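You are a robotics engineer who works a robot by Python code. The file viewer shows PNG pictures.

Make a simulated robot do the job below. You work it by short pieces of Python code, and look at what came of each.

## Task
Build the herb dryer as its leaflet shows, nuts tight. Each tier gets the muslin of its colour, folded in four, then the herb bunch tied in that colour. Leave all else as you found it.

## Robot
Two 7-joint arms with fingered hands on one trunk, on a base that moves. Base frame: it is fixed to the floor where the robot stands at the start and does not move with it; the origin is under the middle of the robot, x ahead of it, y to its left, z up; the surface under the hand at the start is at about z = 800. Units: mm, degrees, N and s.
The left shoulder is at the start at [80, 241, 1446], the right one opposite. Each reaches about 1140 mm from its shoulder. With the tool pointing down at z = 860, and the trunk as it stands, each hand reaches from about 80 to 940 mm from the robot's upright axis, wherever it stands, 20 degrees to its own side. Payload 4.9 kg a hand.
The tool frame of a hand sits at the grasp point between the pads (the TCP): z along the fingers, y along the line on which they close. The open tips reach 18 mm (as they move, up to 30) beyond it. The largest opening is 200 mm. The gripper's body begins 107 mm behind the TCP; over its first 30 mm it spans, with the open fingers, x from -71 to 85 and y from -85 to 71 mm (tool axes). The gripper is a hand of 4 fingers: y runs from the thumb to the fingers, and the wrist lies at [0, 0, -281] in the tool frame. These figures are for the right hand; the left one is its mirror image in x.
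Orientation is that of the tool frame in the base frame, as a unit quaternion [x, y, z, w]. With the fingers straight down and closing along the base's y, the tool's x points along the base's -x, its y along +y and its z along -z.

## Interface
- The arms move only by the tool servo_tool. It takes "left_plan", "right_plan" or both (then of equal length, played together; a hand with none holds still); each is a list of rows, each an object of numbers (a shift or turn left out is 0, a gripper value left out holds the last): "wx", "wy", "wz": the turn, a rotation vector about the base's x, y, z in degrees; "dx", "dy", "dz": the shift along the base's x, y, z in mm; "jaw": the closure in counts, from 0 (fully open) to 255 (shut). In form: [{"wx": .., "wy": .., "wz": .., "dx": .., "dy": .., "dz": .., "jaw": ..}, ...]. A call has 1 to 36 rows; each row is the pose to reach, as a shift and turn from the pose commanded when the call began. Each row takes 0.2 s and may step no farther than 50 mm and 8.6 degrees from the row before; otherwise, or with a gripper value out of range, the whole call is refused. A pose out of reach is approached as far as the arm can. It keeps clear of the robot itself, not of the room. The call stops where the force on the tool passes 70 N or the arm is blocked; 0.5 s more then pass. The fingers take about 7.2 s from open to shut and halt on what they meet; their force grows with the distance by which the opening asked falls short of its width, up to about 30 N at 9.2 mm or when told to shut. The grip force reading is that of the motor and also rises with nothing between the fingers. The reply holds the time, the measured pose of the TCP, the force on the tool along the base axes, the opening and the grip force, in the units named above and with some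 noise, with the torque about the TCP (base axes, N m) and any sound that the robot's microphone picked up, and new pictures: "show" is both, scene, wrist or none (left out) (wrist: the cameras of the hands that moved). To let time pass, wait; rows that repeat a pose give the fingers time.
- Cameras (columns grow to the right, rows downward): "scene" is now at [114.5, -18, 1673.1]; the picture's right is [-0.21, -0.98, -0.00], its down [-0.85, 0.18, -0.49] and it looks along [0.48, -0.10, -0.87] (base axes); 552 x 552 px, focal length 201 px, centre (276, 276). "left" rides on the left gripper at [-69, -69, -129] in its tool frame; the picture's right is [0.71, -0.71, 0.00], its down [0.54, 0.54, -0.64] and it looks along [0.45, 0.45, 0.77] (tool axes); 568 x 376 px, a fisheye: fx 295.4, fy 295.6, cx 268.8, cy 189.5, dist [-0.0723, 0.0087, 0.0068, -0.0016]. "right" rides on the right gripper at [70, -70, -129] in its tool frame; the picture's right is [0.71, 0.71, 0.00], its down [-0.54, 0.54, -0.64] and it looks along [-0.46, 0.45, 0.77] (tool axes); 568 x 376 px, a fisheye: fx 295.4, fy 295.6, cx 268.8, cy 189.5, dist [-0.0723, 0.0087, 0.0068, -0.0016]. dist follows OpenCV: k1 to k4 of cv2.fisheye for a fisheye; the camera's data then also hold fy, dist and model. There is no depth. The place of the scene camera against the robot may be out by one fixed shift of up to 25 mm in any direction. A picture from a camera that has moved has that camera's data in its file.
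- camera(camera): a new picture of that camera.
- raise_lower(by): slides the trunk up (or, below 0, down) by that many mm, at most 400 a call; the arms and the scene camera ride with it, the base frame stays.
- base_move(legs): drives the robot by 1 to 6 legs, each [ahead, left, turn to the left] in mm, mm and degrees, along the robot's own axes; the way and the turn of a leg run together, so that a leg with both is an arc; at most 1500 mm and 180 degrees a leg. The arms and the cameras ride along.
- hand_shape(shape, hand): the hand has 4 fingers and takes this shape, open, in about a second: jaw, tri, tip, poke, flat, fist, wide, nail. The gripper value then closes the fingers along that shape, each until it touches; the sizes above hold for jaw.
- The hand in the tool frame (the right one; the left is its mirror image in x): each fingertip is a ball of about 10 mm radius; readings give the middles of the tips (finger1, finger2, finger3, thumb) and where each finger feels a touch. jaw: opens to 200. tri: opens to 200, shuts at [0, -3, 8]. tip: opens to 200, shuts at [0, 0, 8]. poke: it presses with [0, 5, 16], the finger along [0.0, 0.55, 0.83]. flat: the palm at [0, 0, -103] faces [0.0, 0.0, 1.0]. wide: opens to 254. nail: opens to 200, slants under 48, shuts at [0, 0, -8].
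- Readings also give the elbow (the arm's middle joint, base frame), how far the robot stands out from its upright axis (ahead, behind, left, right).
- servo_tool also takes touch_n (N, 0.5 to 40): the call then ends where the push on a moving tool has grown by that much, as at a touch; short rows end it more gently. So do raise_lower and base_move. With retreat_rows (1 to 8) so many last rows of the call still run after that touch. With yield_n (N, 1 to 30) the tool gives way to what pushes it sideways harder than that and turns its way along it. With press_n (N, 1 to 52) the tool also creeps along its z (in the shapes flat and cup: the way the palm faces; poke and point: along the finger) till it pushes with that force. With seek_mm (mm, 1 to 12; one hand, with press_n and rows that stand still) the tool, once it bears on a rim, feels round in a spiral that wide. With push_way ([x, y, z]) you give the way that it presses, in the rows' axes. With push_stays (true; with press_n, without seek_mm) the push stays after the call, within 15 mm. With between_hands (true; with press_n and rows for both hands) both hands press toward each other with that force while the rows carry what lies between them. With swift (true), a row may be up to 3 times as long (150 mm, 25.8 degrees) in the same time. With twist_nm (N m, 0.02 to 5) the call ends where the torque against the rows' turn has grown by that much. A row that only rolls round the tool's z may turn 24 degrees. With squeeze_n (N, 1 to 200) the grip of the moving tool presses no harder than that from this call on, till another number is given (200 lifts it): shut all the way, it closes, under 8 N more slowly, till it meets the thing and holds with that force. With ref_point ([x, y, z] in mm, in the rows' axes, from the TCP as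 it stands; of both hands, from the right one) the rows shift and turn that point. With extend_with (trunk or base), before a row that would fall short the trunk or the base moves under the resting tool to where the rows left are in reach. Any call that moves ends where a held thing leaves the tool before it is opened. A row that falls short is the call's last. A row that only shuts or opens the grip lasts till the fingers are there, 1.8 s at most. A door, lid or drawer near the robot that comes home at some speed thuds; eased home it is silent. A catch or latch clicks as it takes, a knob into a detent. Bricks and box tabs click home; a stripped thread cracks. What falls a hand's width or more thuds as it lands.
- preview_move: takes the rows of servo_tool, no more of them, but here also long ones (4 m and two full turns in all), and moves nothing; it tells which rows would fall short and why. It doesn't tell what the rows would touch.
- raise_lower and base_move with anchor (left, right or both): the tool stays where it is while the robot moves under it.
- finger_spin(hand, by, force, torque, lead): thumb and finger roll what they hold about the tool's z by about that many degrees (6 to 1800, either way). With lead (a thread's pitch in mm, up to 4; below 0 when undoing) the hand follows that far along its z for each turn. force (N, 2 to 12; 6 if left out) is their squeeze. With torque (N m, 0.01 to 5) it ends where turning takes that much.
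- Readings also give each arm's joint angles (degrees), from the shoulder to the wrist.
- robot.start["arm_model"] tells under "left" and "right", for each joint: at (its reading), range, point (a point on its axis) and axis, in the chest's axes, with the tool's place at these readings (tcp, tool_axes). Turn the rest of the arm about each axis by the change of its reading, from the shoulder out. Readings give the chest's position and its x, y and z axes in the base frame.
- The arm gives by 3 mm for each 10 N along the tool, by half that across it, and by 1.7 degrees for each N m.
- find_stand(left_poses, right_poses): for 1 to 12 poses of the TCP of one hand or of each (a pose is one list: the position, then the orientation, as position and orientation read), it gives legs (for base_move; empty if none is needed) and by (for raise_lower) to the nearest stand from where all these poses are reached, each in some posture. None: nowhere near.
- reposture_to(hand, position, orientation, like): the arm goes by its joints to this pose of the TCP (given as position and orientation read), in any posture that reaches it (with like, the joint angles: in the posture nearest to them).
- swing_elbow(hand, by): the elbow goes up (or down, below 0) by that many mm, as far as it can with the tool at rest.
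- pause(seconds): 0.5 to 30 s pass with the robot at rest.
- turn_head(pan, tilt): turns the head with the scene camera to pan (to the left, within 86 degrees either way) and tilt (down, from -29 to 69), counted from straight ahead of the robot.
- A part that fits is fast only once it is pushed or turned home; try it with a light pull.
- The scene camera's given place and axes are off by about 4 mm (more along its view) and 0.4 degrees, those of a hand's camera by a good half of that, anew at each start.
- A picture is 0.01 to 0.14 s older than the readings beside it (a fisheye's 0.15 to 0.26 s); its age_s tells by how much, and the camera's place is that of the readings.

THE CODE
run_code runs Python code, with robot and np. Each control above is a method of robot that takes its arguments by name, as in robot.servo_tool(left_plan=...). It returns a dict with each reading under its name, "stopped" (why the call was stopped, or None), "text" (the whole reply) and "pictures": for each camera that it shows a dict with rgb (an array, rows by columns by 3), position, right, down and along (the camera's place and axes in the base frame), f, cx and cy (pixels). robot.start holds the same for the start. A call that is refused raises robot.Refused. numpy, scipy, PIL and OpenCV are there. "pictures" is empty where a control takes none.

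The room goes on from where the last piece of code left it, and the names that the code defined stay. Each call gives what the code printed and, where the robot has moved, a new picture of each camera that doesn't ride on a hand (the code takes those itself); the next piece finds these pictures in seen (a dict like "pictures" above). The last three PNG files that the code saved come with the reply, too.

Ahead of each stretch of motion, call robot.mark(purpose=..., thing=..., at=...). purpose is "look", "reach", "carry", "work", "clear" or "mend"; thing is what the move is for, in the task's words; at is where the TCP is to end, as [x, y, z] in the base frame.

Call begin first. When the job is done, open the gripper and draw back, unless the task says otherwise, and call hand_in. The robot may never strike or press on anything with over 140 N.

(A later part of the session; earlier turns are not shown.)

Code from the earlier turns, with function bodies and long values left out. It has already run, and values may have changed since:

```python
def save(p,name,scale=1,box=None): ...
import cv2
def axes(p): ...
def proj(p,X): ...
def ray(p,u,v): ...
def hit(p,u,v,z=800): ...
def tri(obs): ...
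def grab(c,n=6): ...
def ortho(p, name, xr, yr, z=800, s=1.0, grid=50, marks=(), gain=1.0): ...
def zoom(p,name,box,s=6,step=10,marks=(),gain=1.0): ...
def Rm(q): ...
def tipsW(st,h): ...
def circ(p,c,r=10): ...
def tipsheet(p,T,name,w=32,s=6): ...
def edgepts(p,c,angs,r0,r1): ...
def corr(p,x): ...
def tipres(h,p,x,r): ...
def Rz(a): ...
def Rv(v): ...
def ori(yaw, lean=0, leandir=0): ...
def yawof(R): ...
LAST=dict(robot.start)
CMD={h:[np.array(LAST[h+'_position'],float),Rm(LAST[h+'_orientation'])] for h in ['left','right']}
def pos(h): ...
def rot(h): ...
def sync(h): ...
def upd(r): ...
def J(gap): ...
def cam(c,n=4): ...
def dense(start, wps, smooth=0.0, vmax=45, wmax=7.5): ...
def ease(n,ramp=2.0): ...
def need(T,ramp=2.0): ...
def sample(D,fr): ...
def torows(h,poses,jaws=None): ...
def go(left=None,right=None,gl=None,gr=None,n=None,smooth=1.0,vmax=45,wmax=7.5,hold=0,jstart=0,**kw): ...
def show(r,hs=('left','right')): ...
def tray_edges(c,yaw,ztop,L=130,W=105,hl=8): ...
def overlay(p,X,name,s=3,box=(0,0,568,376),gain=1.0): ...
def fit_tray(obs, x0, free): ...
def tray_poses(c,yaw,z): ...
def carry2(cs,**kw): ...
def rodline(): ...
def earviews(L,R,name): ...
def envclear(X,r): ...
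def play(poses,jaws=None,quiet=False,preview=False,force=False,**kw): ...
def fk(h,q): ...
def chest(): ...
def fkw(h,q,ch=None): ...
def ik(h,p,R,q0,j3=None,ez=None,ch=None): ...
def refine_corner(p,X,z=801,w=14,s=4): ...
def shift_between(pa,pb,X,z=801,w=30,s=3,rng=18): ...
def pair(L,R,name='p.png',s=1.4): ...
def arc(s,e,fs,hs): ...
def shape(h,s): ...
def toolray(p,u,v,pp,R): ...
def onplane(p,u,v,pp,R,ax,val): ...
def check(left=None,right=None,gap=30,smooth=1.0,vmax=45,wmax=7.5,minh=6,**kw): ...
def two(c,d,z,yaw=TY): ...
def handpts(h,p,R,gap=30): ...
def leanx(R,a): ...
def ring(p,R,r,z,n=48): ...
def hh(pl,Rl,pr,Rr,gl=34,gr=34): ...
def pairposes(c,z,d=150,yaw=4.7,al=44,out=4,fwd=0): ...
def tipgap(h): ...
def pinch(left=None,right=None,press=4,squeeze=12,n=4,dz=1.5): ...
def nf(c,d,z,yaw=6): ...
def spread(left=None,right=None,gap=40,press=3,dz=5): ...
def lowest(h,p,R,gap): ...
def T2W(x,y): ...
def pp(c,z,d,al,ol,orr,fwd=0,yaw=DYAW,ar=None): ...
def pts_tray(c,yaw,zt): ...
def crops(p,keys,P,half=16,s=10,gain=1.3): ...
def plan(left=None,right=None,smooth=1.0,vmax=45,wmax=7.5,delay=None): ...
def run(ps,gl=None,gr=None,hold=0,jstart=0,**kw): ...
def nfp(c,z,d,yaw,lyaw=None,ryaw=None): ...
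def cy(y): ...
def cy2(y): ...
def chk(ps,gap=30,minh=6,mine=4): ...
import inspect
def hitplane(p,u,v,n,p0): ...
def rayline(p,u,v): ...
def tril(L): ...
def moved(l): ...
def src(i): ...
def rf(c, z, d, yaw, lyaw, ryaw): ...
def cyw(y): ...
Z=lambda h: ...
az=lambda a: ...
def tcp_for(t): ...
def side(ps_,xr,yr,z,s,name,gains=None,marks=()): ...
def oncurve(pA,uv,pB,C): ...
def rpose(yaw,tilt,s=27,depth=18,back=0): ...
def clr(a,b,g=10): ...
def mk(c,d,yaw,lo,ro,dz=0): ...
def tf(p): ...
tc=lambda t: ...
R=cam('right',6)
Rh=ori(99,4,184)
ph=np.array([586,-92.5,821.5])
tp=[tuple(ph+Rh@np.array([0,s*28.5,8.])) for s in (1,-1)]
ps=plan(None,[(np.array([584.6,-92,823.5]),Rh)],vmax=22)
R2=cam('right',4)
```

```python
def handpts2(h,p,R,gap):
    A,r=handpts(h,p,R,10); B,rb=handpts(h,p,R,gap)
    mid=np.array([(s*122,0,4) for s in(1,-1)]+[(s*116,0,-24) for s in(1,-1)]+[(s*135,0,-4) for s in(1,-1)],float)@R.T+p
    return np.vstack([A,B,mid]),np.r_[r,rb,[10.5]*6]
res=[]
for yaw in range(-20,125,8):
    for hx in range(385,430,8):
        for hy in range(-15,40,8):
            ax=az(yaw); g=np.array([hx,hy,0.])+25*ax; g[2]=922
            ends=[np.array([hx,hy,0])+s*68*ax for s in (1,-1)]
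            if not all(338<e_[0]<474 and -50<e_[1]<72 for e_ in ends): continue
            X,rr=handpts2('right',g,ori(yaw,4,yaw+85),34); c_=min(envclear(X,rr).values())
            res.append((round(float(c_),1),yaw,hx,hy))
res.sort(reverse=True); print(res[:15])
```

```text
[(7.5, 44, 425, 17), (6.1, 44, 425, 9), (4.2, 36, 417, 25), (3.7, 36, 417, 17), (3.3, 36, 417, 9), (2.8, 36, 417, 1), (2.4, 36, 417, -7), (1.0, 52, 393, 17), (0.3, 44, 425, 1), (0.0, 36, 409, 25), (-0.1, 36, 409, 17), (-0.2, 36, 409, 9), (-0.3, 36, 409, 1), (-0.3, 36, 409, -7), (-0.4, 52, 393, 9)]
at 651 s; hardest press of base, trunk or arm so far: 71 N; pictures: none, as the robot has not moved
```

```python
res=[]
for yaw in range(30,75,4):
    for hx in range(385,436,5):
        for hy in range(-5,40,6):
            ax=az(yaw); g=np.array([hx,hy,0.])+25*ax; g[2]=923
            ends=[np.array([hx,hy,0])+s*68*ax for s in (1,-1)]
            if not all(338<e_[0]<476 and -50<e_[1]<78 for e_ in ends): continue
            X,rr=handpts2('right',g,ori(yaw,4,yaw+85),32); c_=min(envclear(X,rr).values())
            res.append((round(float(c_),1),yaw,hx,hy))
res.sort(reverse=True); print(res[:8])
_,yaw,hx,hy=res[0]
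g=np.array([hx,hy,0.])+25*az(yaw); g[2]=925; Rg=ori(yaw,4,yaw+85); print(g)
robot.mark(purpose='carry',thing='white herb bunch',at=g.round().tolist())
sync('right'); p0=CMD['right'][0].copy()
wr=[(p0+[2,0,40],None),(p0+[6,0,130],None),(np.array([560,-70,1000.]),ori(88,4,175)),(g+[10,-8,72],ori(yaw+6,4,yaw+91)),(g+[0,0,30],Rg)]
ps=plan(None,wr,smooth=0.6,vmax=34); chk(ps,gap={'left':26,'right':14}); chk(ps,gap={'left':26,'right':22})
r=run(ps,hold=1)
print(tipgap('right'))
L=cam('left',4); R=cam('right',4); pair(L,R,'p.png',1.6)
```

```text
[(11.8, 42, 425, 31), (11.3, 42, 425, 25), (10.8, 42, 425, 19), (10.3, 42, 425, 13), (9.1, 38, 420, 31), (8.7, 38, 420, 25), (8.3, 38, 420, 19), (7.9, 38, 420, 13)]
[443.57862064  47.72826516 925.        ]
14 rows, clearance {'hands': (134, 14.0), 'Rrodr': (32, 10.0), 'Rtier': (9, 0.0), 'Rboard': (14, 0.0), 'Rtable': (2, 0.0)}
14 rows, clearance {'hands': (134, 14.0), 'Rtier': (9, 0.3), 'Rboard': (12, 0.0), 'Rtable': (1, 0.0)}
t 654.2 stopped: None base [-69.7, 84.7, -0.3] chest z 1552.7
  right [443.7, 48.7, 954.6] yaw 42.3 z [-0.043  0.056 -0.997] F [0.1, 0.2, -1.5] gap 26.9 gf 5.8 elb [365.0, -353.0, 1364.0] J [34, 67, -116, 108, 62, -72, -50]
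   > right_touch: [-, [1.0, 13.5, 6.8], -, [-0.3, -13.1, 6.5]]
41.2
at 654 s; hardest press of base, trunk or arm so far: 71 N; pictures: scene, p.png
```

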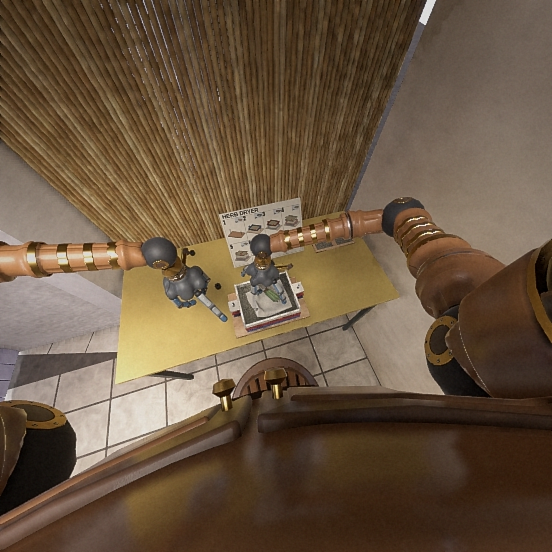

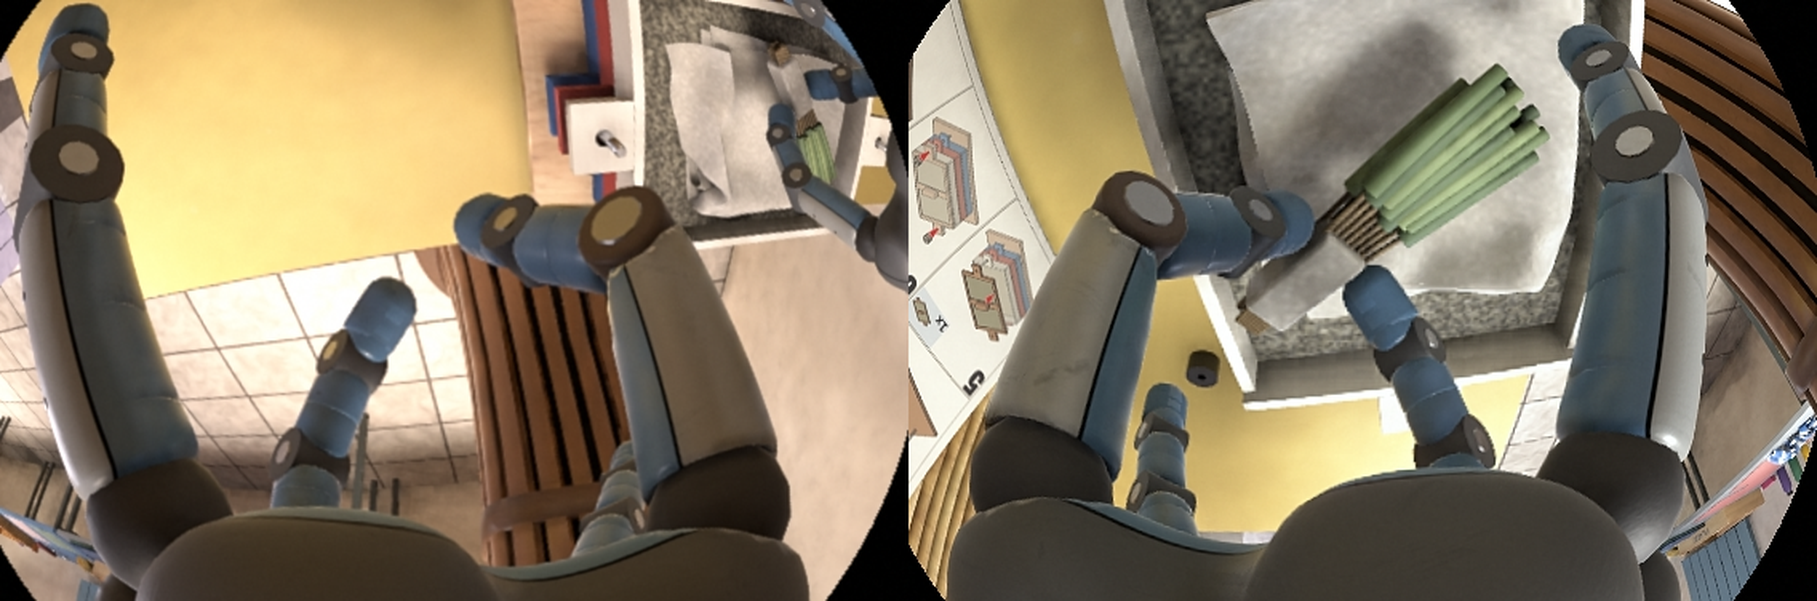

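```python
g2=np.array([442.5,41,923.])
ps=plan(None,[(g2,Rg)],vmax=14); chk(ps,gap={'left':26,'right':14})
r=run(ps,quiet=True); print(pos('right'),LAST['right_ft_force'])
robot.mark(purpose='clear',thing='white herb bunch',at=[442,41,1010])
r=go(right=[(CMD['right'][0],None)],gr=33,n=2,hold=1,quiet=True); print(tipgap('right'))
ps=plan(None,[(g2+[0,0,40],Rg),(np.array([440,-10,1030.]),ori(45))],smooth=0.6,vmax=36); chk(ps,gap={'left':26,'right':33})
r=run(ps,hold=1)
L=cam('left',5); R=cam('right',6); S=cam('scene',8); pair(L,R,'p.png',1.6)
side([L,S],(300,530),(-100,180),903,3,'o1.png',[1.0,1.0])
ortho(S,'o2.png',(600,960),(-680,-200),808,2.2,50,gain=1.2)
```

```text
4 rows, clearance {'hands': (134, 0.0), 'Rtier': (10, 4.0)}
[442.6  41.5 923.4] [0.7, 0.8, -0.8]
53.8
5 rows, clearance {'hands': (144, 1.3), 'Rtier': (15, 0.0)}
t 658.1 stopped: None base [-69.7, 84.7, -0.3] chest z 1551.8
  right [441.0, -9.6, 1030.5] yaw 44.8 z [ 0.003  0.003 -1.   ] F [-0.6, -0.5, -1.4] gap 33.9 gf 0.1 elb [359.0, -404.0, 1421.0] J [40, 75, -114, 119, 64, -77, -50]
at 658 s; hardest press of base, trunk or arm so far: 71 N; pictures: scene, _o.png, o1.png, o2.png
```

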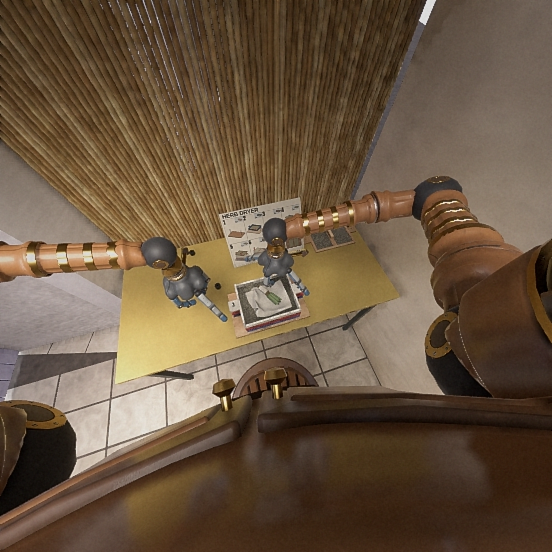

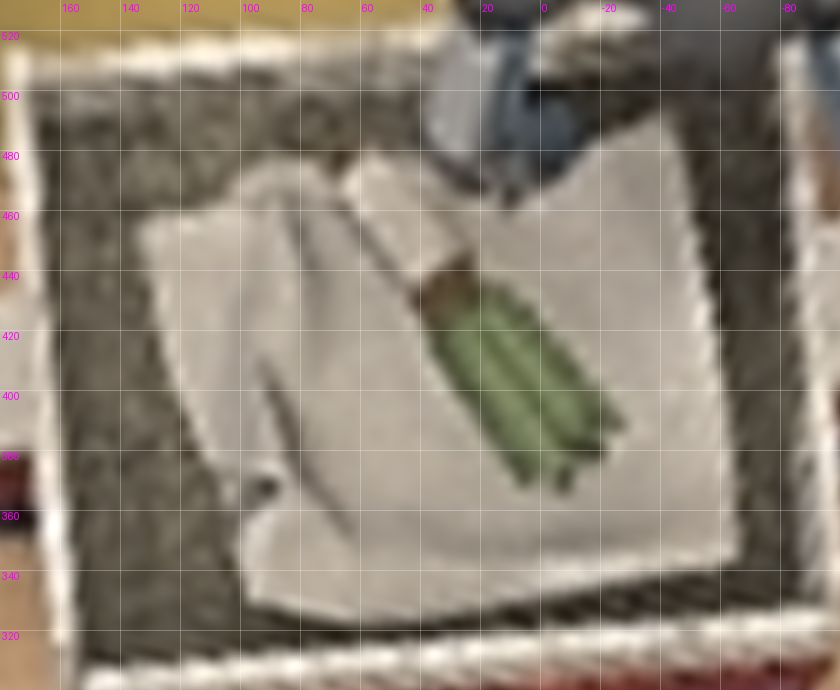

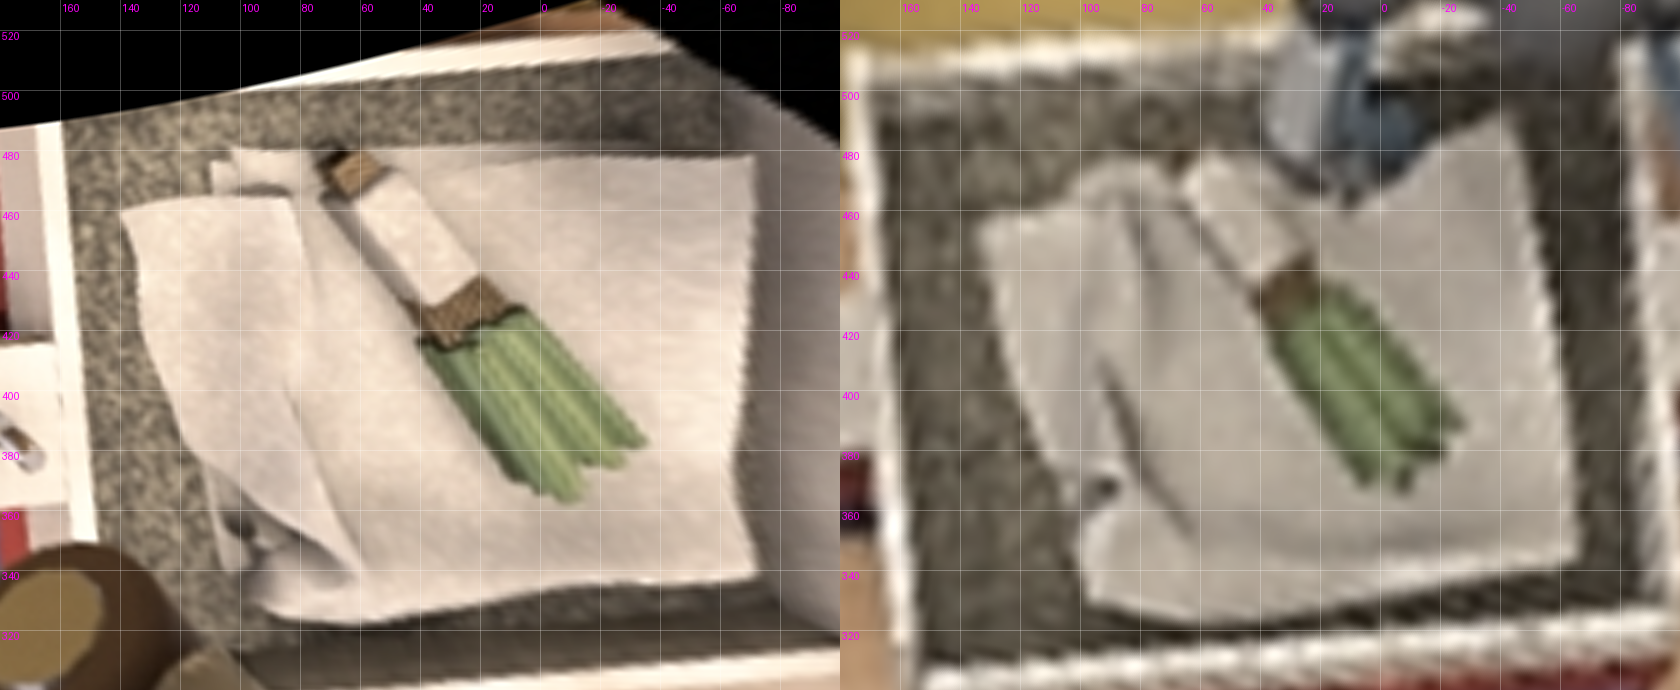

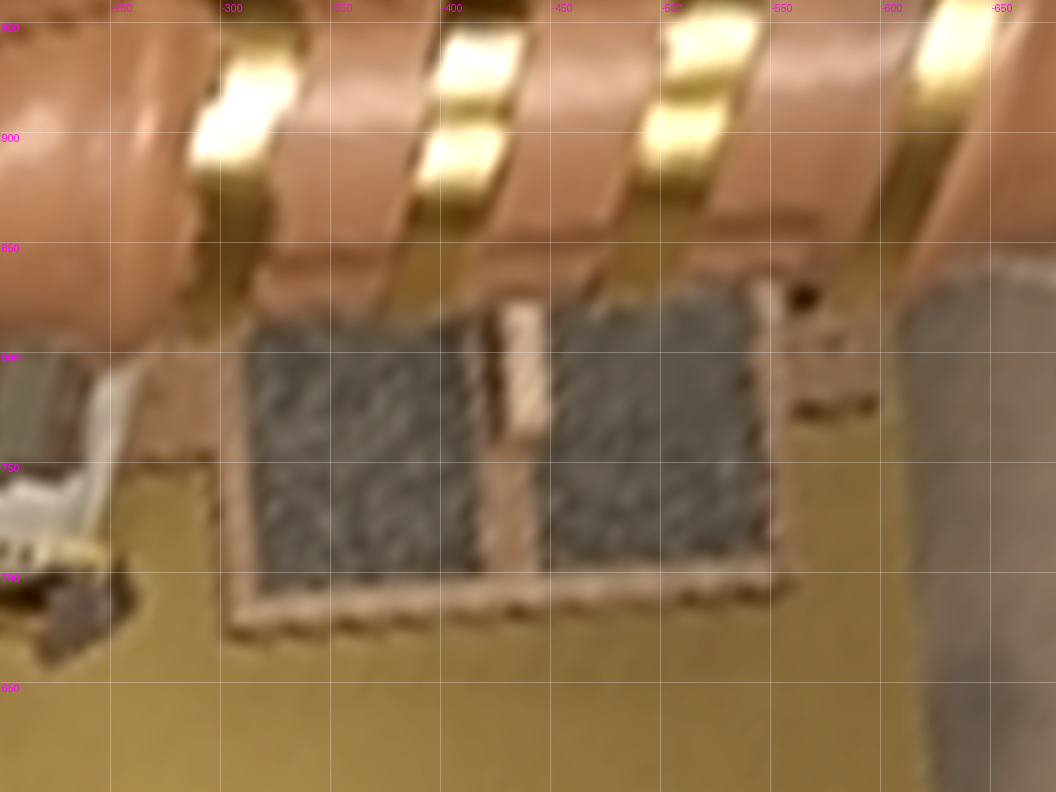

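```python
from scipy.spatial.transform import Rotation as Rot
q=lambda R_: Rot.from_matrix(R_).as_quat().tolist()
fs=robot.find_stand(right_poses=[[788,-425,830]+q(ori(4.7)),[785,-440,980]+q(ori(4.7)),[408.6,37.2,1010]+q(ori(4.7)),[408.6,37.2,950]+q(ori(4.7))],left_poses=[[815,405,820]+q(ori(0)),[397,188,960]+q(ori(0))])
print(fs['text'])
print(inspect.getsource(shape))
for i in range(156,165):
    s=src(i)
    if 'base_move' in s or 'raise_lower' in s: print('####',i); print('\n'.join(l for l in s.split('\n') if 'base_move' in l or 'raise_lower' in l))
S=cam('scene',10); u,v=proj(S,np.array([790,-425,810.])); zoom(S,'z1.png',(u-40,v-30,u+40,v+30),12,0,gain=1.2)
```

```text
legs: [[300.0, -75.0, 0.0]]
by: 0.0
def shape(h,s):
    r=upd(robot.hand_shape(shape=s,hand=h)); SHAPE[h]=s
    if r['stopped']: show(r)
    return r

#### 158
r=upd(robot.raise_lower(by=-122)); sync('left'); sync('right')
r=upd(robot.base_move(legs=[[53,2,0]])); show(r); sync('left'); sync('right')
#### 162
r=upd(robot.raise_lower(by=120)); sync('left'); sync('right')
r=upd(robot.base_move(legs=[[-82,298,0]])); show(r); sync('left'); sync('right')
at 658 s; hardest press of base, trunk or arm so far: 71 N; pictures: scene, z1.png
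```

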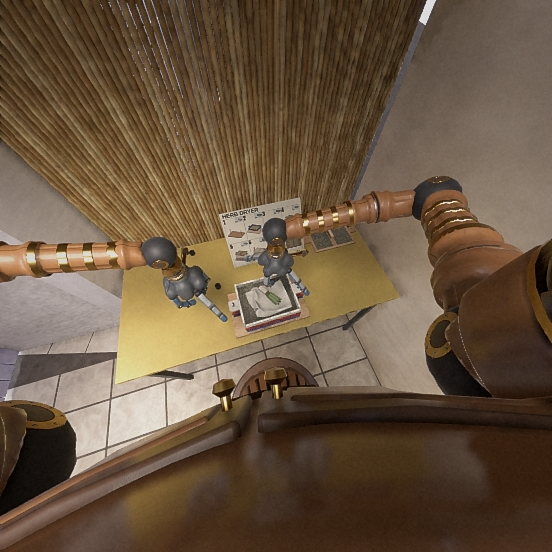

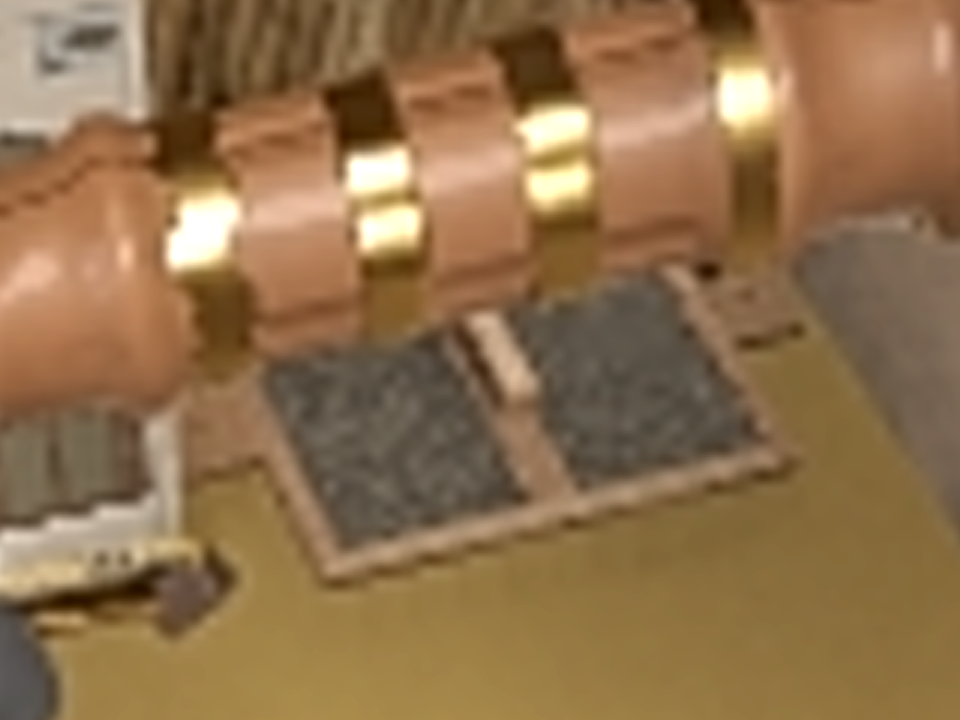

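```python
robot.mark(purpose='reach',thing='lid',at=[788,-425,930])
r=upd(robot.raise_lower(by=-140,anchor='both')); show(r); sync('left'); sync('right')
r=upd(robot.base_move(legs=[[54,0,0]])); show(r); sync('left'); sync('right')
for p_ in ([788,-425,828],[785,-440,990],[408.6,37.2,1010],[408.6,37.2,950]):
    print(p_); go(right=[(np.array(p_,float),ori(4.7))],preview=True)
S=cam('scene',10); ortho(S,'o2.png',(600,960),(-680,-200),808,2.2,50,gain=1.2)
```

```text
t 660.9 stopped: None base [-69.7, 84.7, -0.3] chest z 1414.0
  left [399.9, 300.6, 1070.7] yaw 39.9 z [ 0.001 -0.004 -1.   ] F [-2.3, 1.4, -1.4] gap 26.3 gf 0.0 elb [283.0, 683.0, 1472.0] J [59, 99, -104, 138, -95, 74, 30]
  right [440.3, -9.8, 1030.4] yaw 44.8 z [ 0.002  0.001 -1.   ] F [-0.4, -0.8, 0.3] gap 33.9 gf 0.0 elb [370.0, -418.0, 1361.0] J [41, 84, -101, 127, 78, -84, -48]
t 662.5 stopped: None base [-11.1, 90.1, -0.4] chest z 1413.9
  left [456.4, 300.1, 1069.8] yaw 39.9 z [-0.001 -0.003 -1.   ] F [-2.0, 0.0, -0.3] gap 26.3 gf 0.1 elb [338.0, 682.0, 1472.0] J [59, 99, -104, 138, -95, 74, 30]
  right [496.7, -10.1, 1029.4] yaw 44.8 z [-0.001  0.002 -1.   ] F [0.7, 0.4, -1.9] gap 33.9 gf 0.1 elb [425.0, -418.0, 1361.0] J [41, 84, -101, 127, 78, -84, -48]
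[788, -425, 828]
every row is in reach
[785, -440, 990]
every row is in reach
[408.6, 37.2, 1010]
every row is in reach
[408.6, 37.2, 950]
every row is in reach
at 663 s; hardest press of base, trunk or arm so far: 71 N; pictures: scene, o2.png
```

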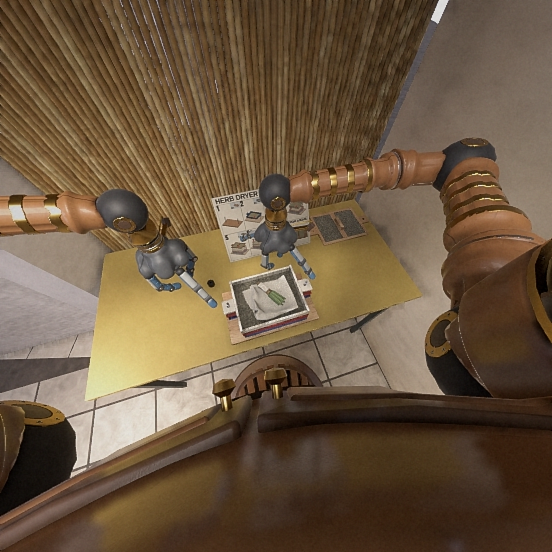

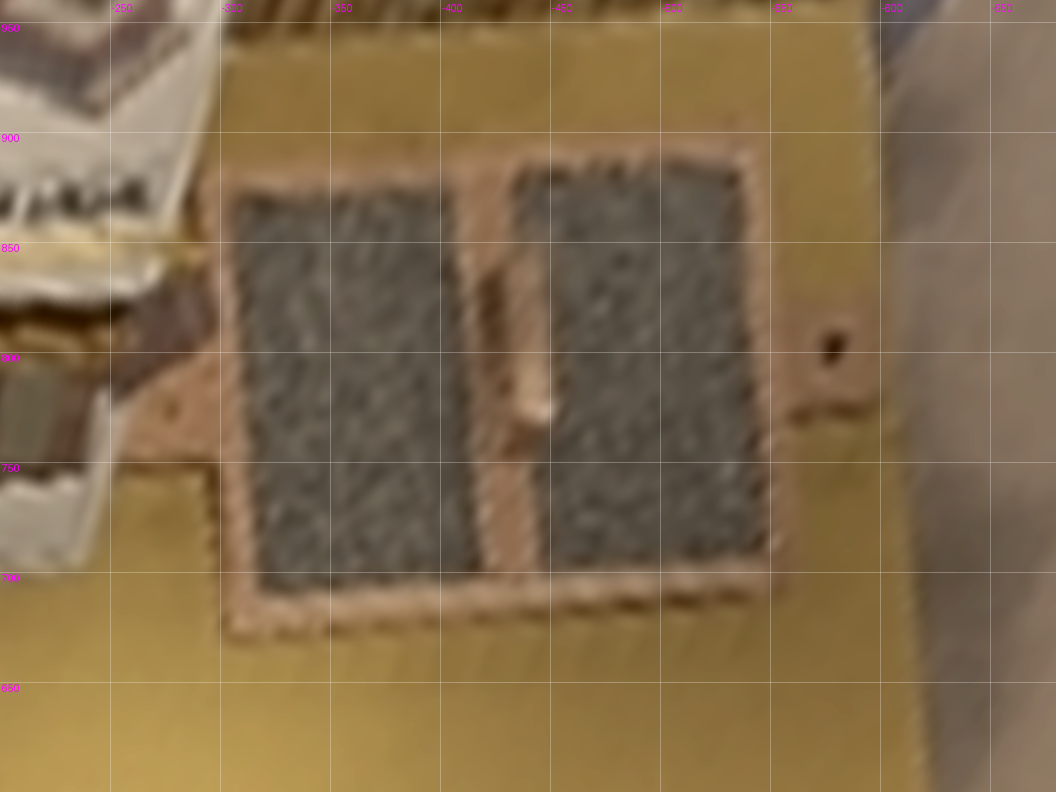

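```python
robot.mark(purpose='reach',thing='lid',at=[788,-427,960])
shape('right','jaw'); sync('right')
wr=[(np.array([620,-280,1030.]),ori(22)),(np.array([770,-440,985.]),ori(4.8))]
ps=plan(None,wr,smooth=0.9,vmax=42); chk(ps,gap={'left':26,'right':200})
r=run(ps,gr=112,hold=2)
print(LAST['right_fingertips'])
Ra=cam('right',8); save(Ra,'r.png',2)
ortho(Ra,'o2.png',(660,920),(-620,-230),810,3,20,gain=1.2)
```

```text
14 rows, clearance {'hands': (143, 0.0)}
t 667.6 stopped: None base [-11.4, 90.0, -0.4] chest z 1414.3
  right [770.4, -439.4, 985.0] yaw 4.9 z [-0.     0.004 -1.   ] F [0.8, 0.4, -1.1] gap 112.2 gf 0.1 elb [360.0, -487.0, 1350.0] J [53, 82, -98, 65, 87, -79, -82]
[[66.3, 0.3, 7.6], [0.5, 66.0, 7.8], [-64.7, 0.2, 8.2], [0.4, -65.8, 8.1]]
at 668 s; hardest press of base, trunk or arm so far: 71 N; pictures: scene, r.png, o2.png
```

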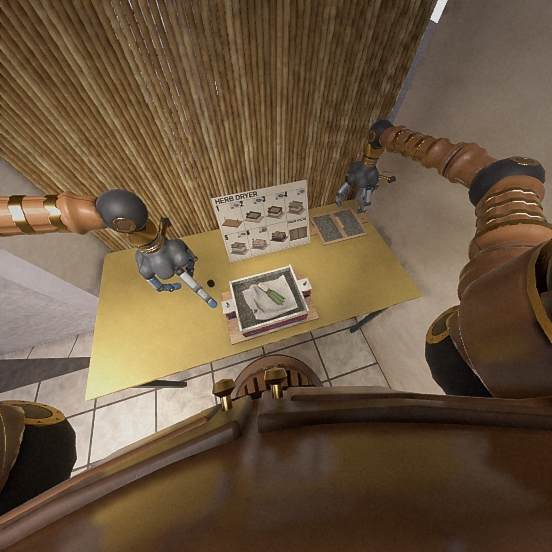

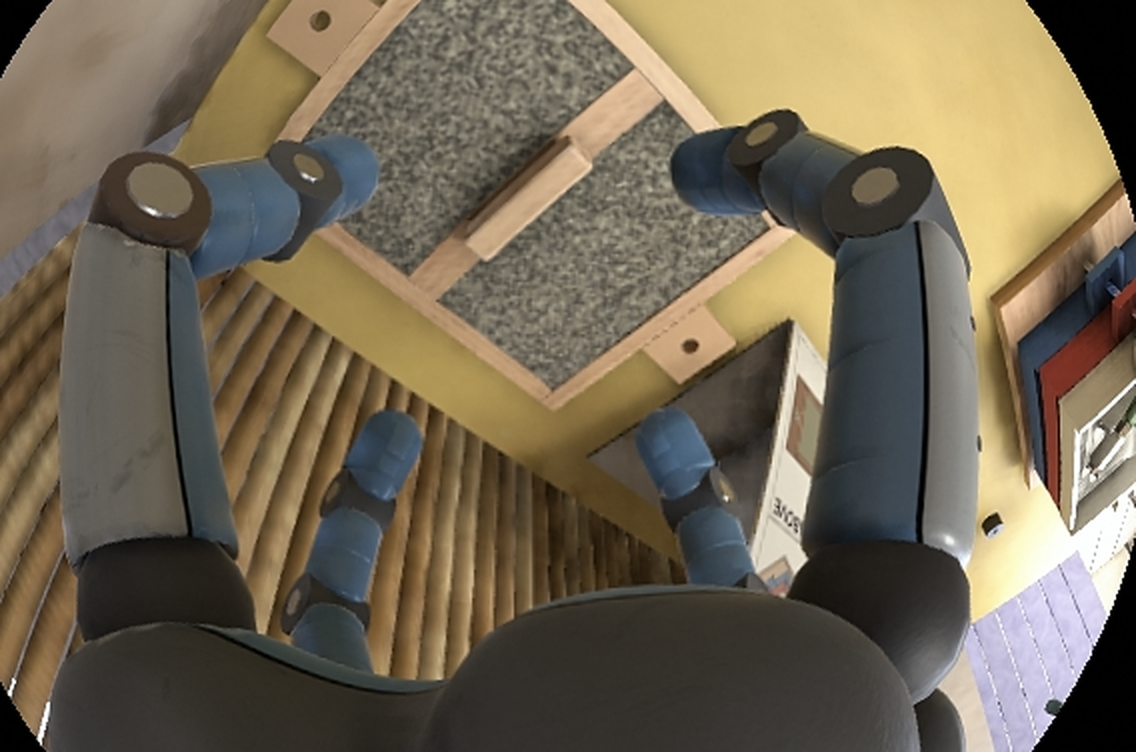

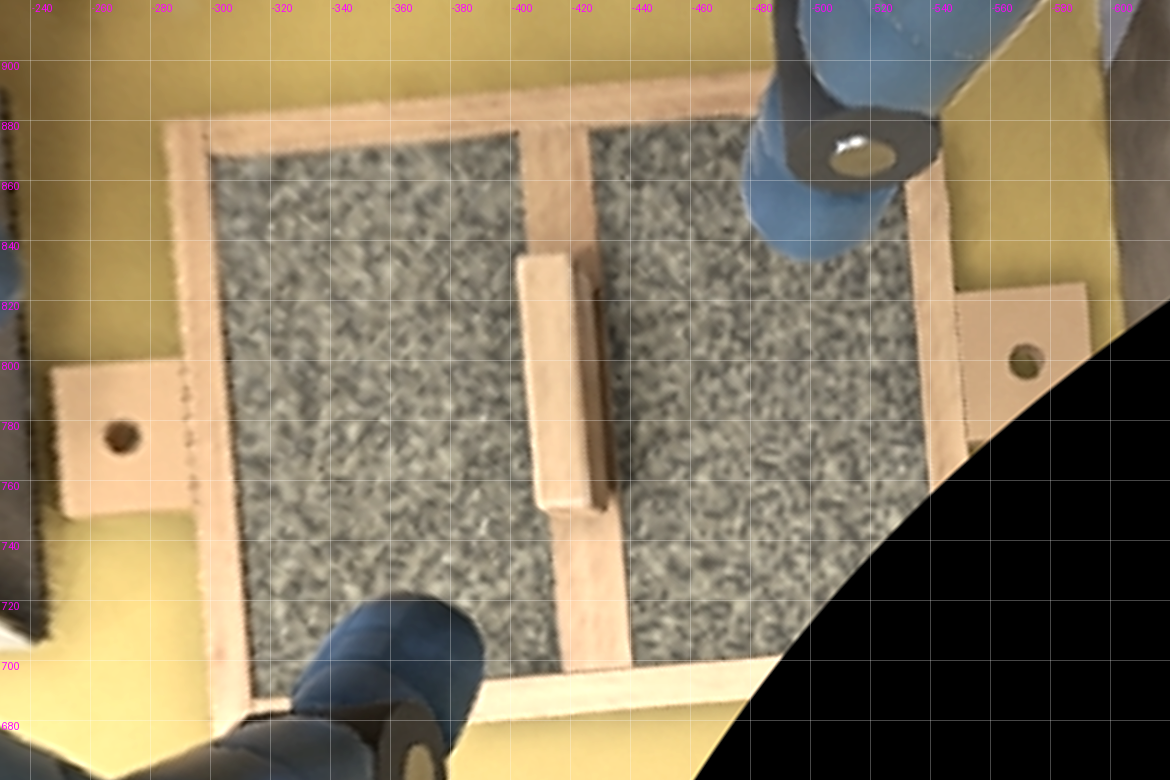

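```python
robot.mark(purpose='reach',thing='lid',at=[787,-421,830])
ps=plan(None,[(np.array([786.8,-421,885.]),ori(4.85))],vmax=36); chk(ps,gap={'left':26,'right':112})
r=run(ps,gr=104,hold=1)
Rb=cam('right',8); save(Rb,'r.png',2)
def holefit(p,c,z,rad=6,show=None):
    # fit a dark disc in the ortho picture around c
    im=ortho(p,None,(c[0]-12,c[0]+12),(c[1]-12,c[1]+12),z,10).astype(float)
    g=im.sum(2); ring=np.r_[g[:15].ravel(),g[-15:].ravel(),g[:,:15].ravel(),g[:,-15:].ravel()]
    ref=np.median(im.reshape(-1,3)[np.abs(g.ravel()-np.median(ring))<10],0)
    d=np.linalg.norm(im-ref,axis=2); m=d>0.42*np.percentile(d,92)
    n,lab,st,ce=cv2.connectedComponentsWithStats(m.astype(np.uint8)); k=1+np.argmax(st[1:,4])
    return np.array([c[0]+12-ce[k][1]/10,c[1]+12-ce[k][0]/10]).round(2),round(float(np.sqrt(st[k,4]/np.pi)/10),1)
for z in (808,810):
    print(z,holefit(Ra,(774,-270.5),z),holefit(Ra,(799.5,-571.5),z),holefit(Rb,(774,-270.5),z))
ortho(Rb,'o2.png',(660,920),(-620,-230),809,3,20,gain=1.2)
```

```text
4 rows, clearance {'hands': (659, 0.0)}
t 669.0 stopped: None base [-11.5, 90.0, -0.4] chest z 1413.8
  right [787.4, -420.6, 884.5] yaw 4.9 z [-0.002  0.004 -1.   ] F [0.3, 2.3, -2.7] gap 104.1 gf 0.1 elb [387.0, -443.0, 1293.0] J [47, 75, -100, 54, 84, -73, -86]
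808 (array([ 774.86, -268.92]), 6.0) (array([ 800.13, -572.2 ]), 5.9) (array([ 774.85, -272.19]), 6.0)
810 (array([ 774.42, -270.5 ]), 5.9) (array([ 799.52, -571.79]), 5.9) (array([ 774.36, -274.33]), 5.9)
at 669 s; hardest press of base, trunk or arm so far: 71 N; pictures: scene, r.png, o2.png
```

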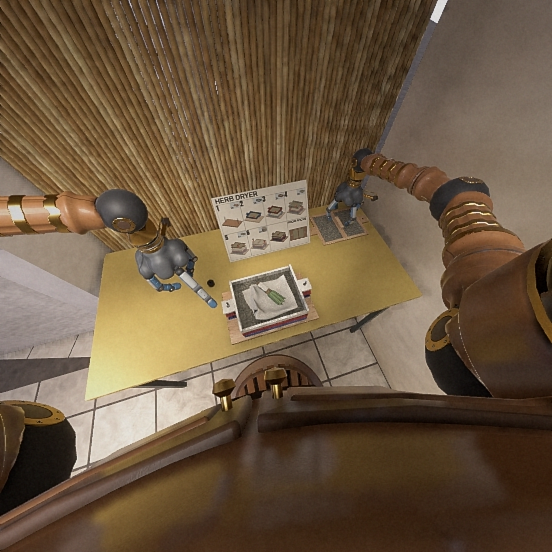

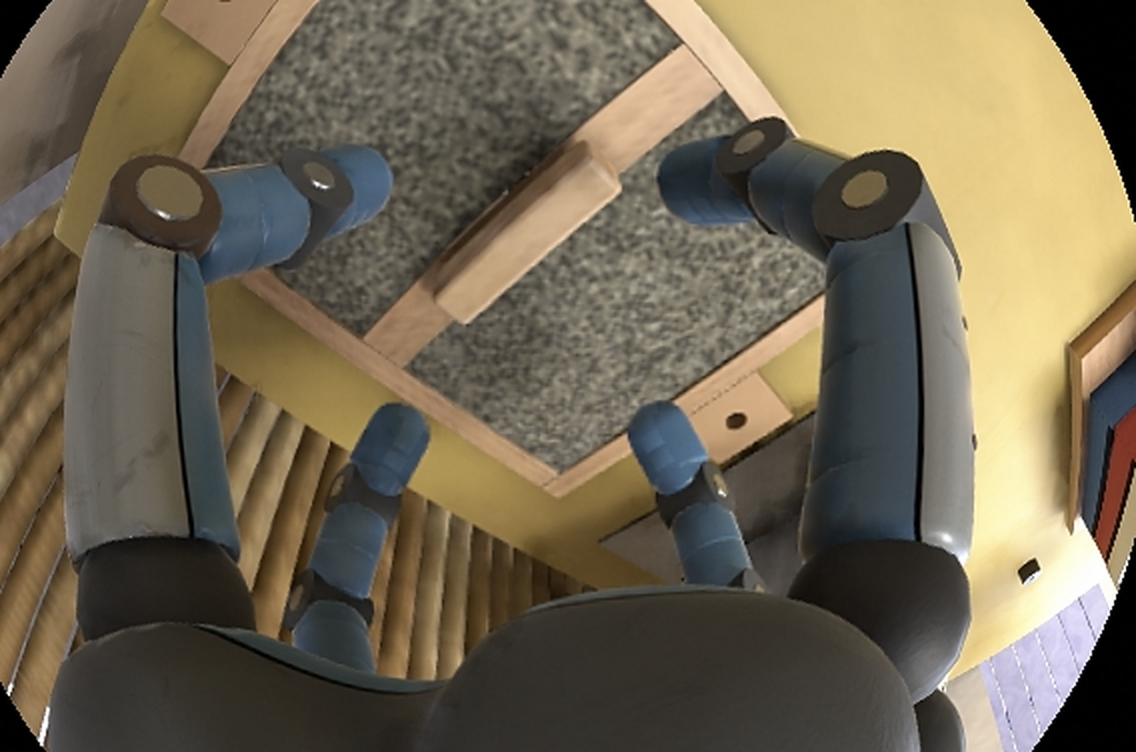

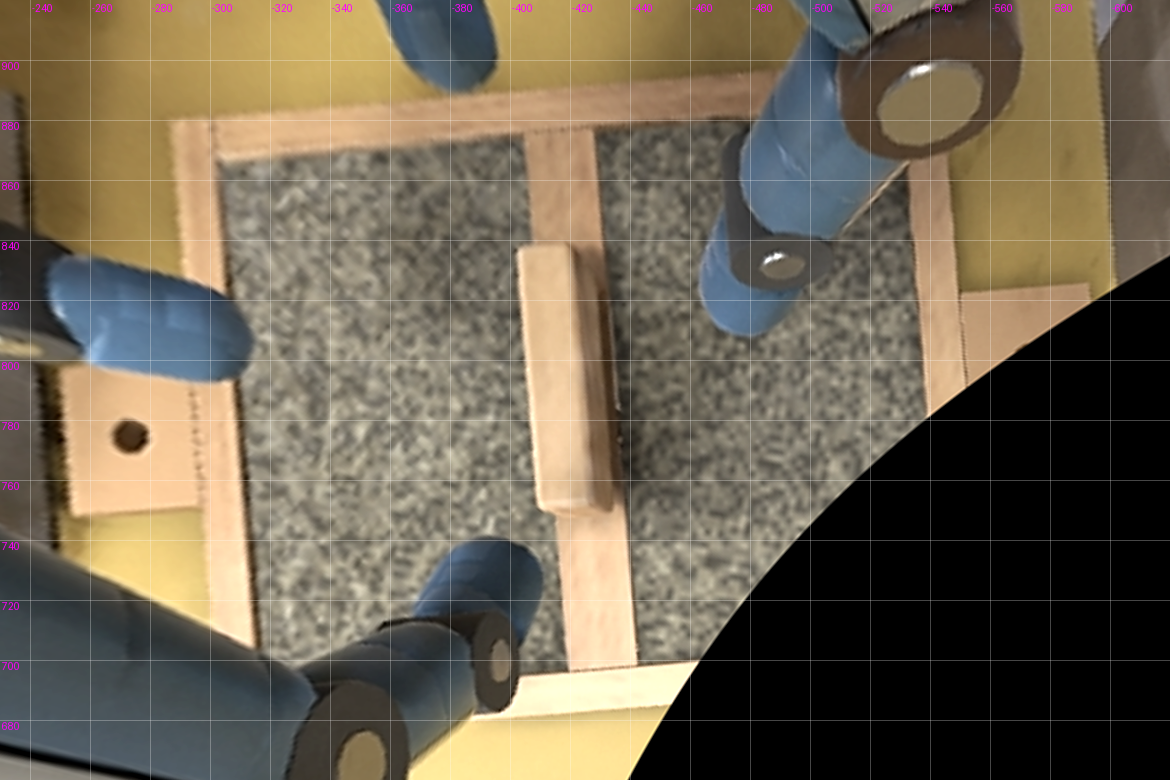

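```python
ps=plan(None,[(np.array([786.9,-422.8,829.]),ori(4.8))],vmax=25); chk(ps,gap={'left':26,'right':104})
r=run(ps,quiet=True); print(pos('right'),LAST['right_ft_force'])
Rc=cam('right',6)
robot.mark(purpose='work',thing='lid',at=[787,-422,829])
r=go(right=[(CMD['right'][0],None)],gr=0,n=1,hold=1,squeeze_n=20)
print(LAST['right_fingertips'],LAST['right_finger_gap'])
if LAST['right_finger_gap']>22:
    r=go(right=[(CMD['right'][0],None)],gr=0,n=1,hold=1); print(LAST['right_fingertips'])
Rd=cam('right',6); pair(Rc,Rd,'p.png',1.6)
side([Rc,Rd],(660,920),(-600,-240),808,2.4,'o1.png',[1.2,1.2])
```

```text
4 rows, clearance {'hands': (663, 0.0), 'Rtable': (10, 4.0)}
[ 787.6 -421.9  829. ] [0.5, 0.9, 0.6]
t 674.3 stopped: None base [-11.4, 90.0, -0.4] chest z 1413.7
  right [787.5, -422.1, 828.1] yaw 5.0 z [-0.     0.004 -1.   ] F [0.5, 0.6, -1.1] gap 35.8 gf 19.7 elb [394.0, -418.0, 1260.0] J [44, 71, -100, 47, 82, -70, -90]
   > right_touch: [[40.5, 0.1, 8.4], [0.1, 9.3, 7.0], [-40.4, -0.5, 7.8], [-0.3, -8.9, 7.6]]
[[47.0, -1.1, 7.1], [-0.4, 14.3, 7.1], [-45.9, 1.1, 7.2], [0.3, -15.6, 7.2]] 35.8
t 674.8 stopped: None base [-11.4, 90.0, -0.4] chest z 1413.7
  right [787.5, -422.1, 828.2] yaw 4.9 z [-0.     0.002 -1.   ] F [0.4, 0.7, -1.1] gap 35.5 gf 20.0 elb [394.0, -418.0, 1260.0] J [44, 71, -100, 47, 82, -70, -90]
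   > right_touch: [[41.4, -0.4, 7.7], [-0.4, 10.1, 6.5], [-40.4, 0.1, 8.0], [-0.6, -7.9, 8.1]]
[[47.0, -1.1, 7.1], [0.2, 15.5, 7.0], [-45.9, 1.1, 7.2], [-0.2, -15.5, 7.7]]
at 675 s; hardest press of base, trunk or arm so far: 71 N; pictures: scene, p.png, _o.png, o1.png
```

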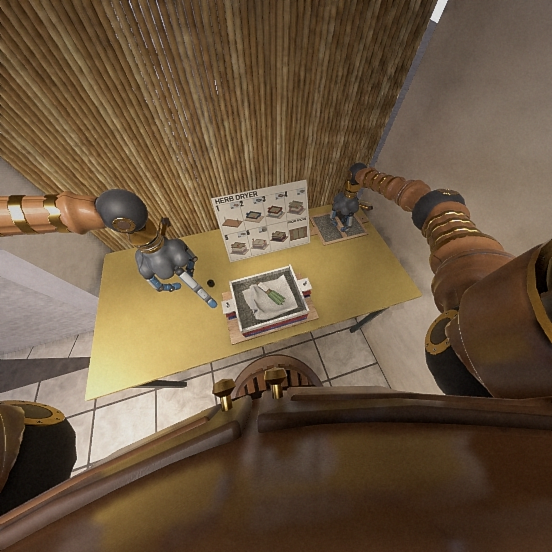

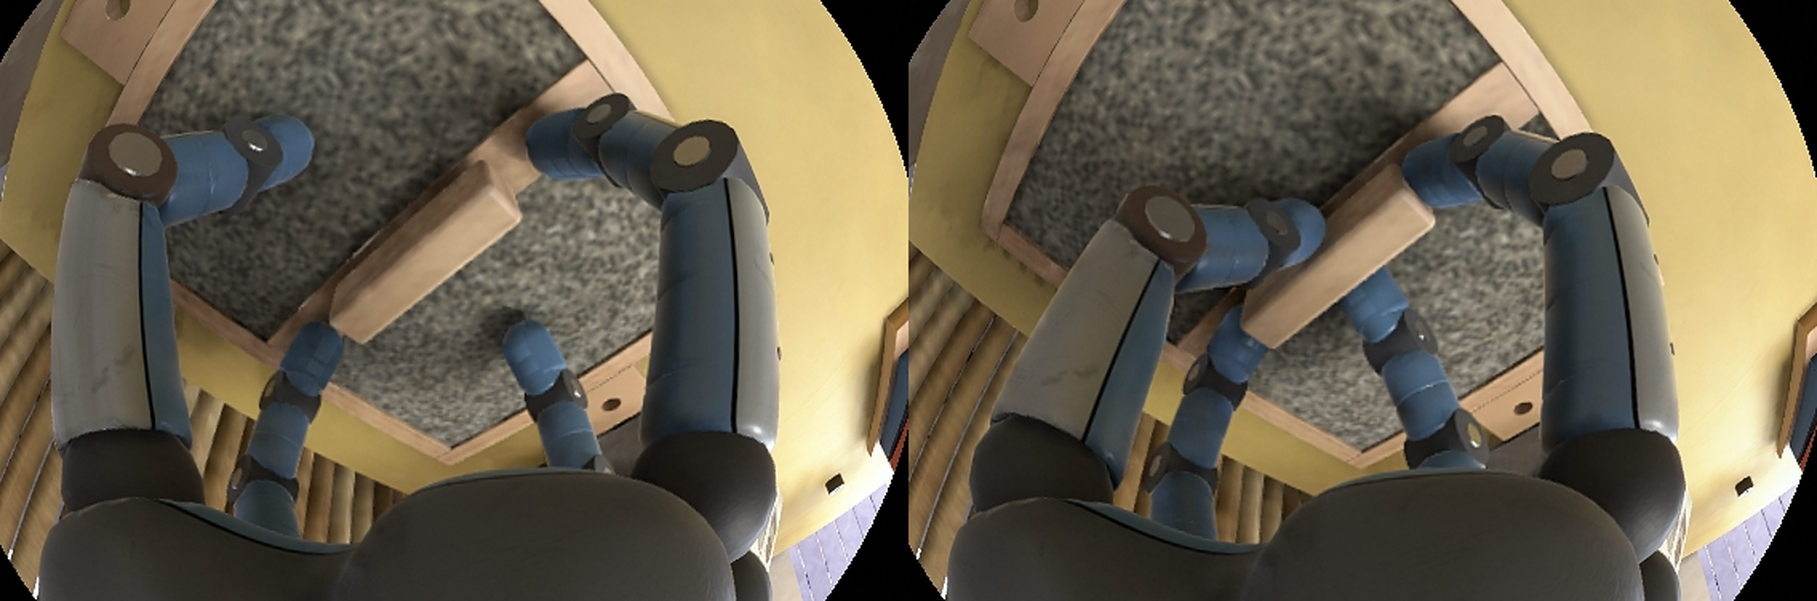

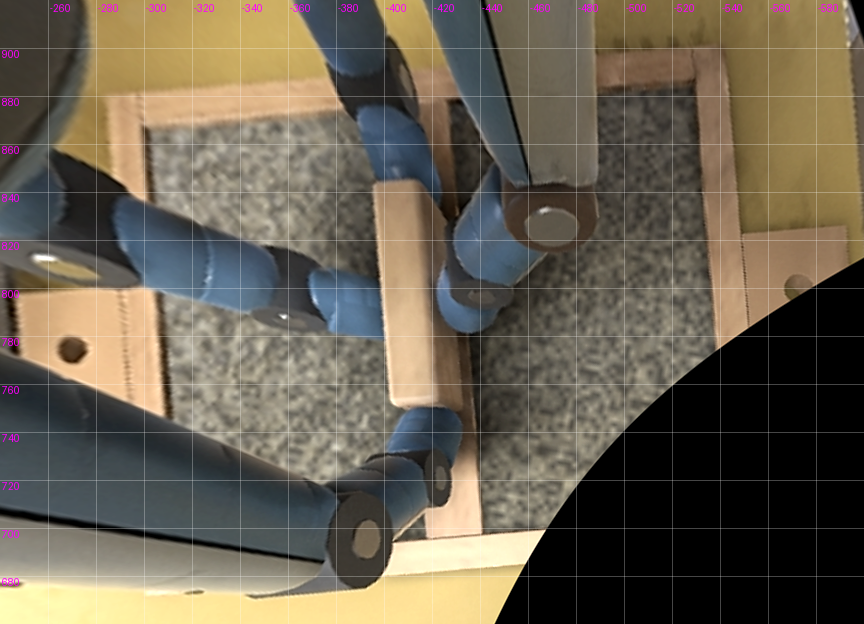

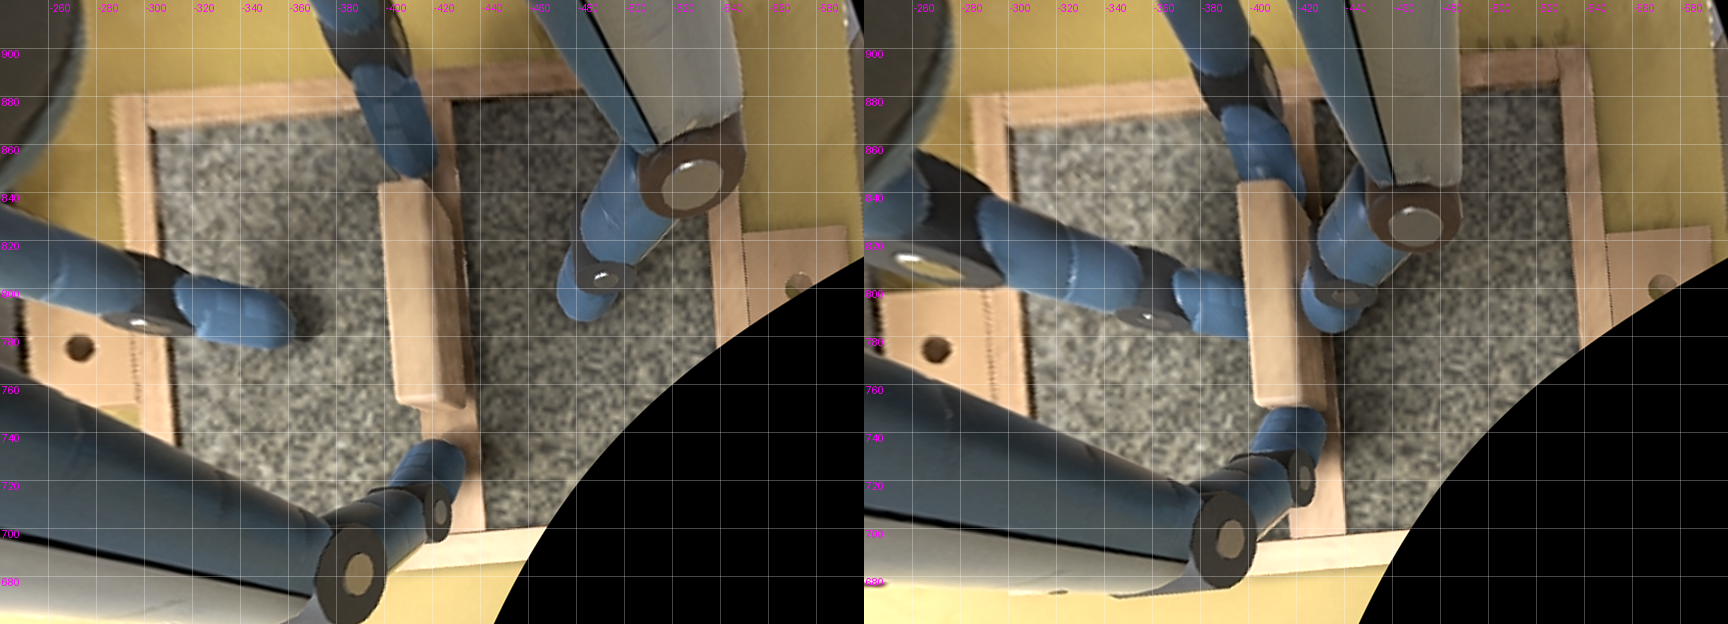

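```python
sync('right'); p0=CMD['right'][0].copy(); R0_=CMD['right'][1]
Rl=ori(4.7)
wr=[(p0+[0,-3,14],None),(p0+[-2,-12,60],None),(np.array([770,-438,960.]),Rl),(np.array([630,-370,1020.]),Rl),(np.array([460,-40,1022.]),Rl),(np.array([408.8,37.3,1008.]),Rl),(np.array([408.8,37.3,991.]),Rl)]
ps=plan(None,wr,smooth=0.7,vmax=36); chk(ps,gap={'left':26,'right':80})
lidp=np.array([(x,y,0) for x in np.linspace(-105,105,8) for y in (-128,128)]+[(x,y,0) for x in (-25,0,25) for y in (-174,174)]+[(x,y,0) for x in (-105,105) for y in np.linspace(-128,128,8)],float)
m=1e9
for i,(p_,R_) in enumerate(ps['right']):
    X=lidp@Rz(4.7).T+p_-[0,0,24]; d=envclear(X,np.full(len(X),4.)); 
    if i>1: m=min(m,d['leaf'])
print('lid-leaflet',m)
robot.mark(purpose='carry',thing='lid',at=[409,37,991])
r=run(ps,hold=2)
L=cam('left',8); R=cam('right',8); S=cam('scene',8); pair(L,R,'p.png',1.6)
```

```text
24 rows, clearance {'hands': (100, 24.0), 'Rtable': (10, 0.0)}
lid-leaflet 20.10434977341488
t 680.8 stopped: None base [-11.4, 90.0, -0.4] chest z 1413.1
  right [408.7, 36.9, 992.0] yaw 4.5 z [-0.002 -0.002 -1.   ] F [0.5, 0.8, -2.9] gap 35.8 gf 20.0 elb [438.0, -377.0, 1297.0] J [36, 76, -105, 134, 69, -89, 6]
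   > right_touch: [[41.2, -0.4, 7.5], [-0.5, 9.6, 6.5], [-39.8, 1.4, 8.5], [0.0, -9.2, 8.3]]
at 681 s; hardest press of base, trunk or arm so far: 71 N; pictures: scene, p.png
```

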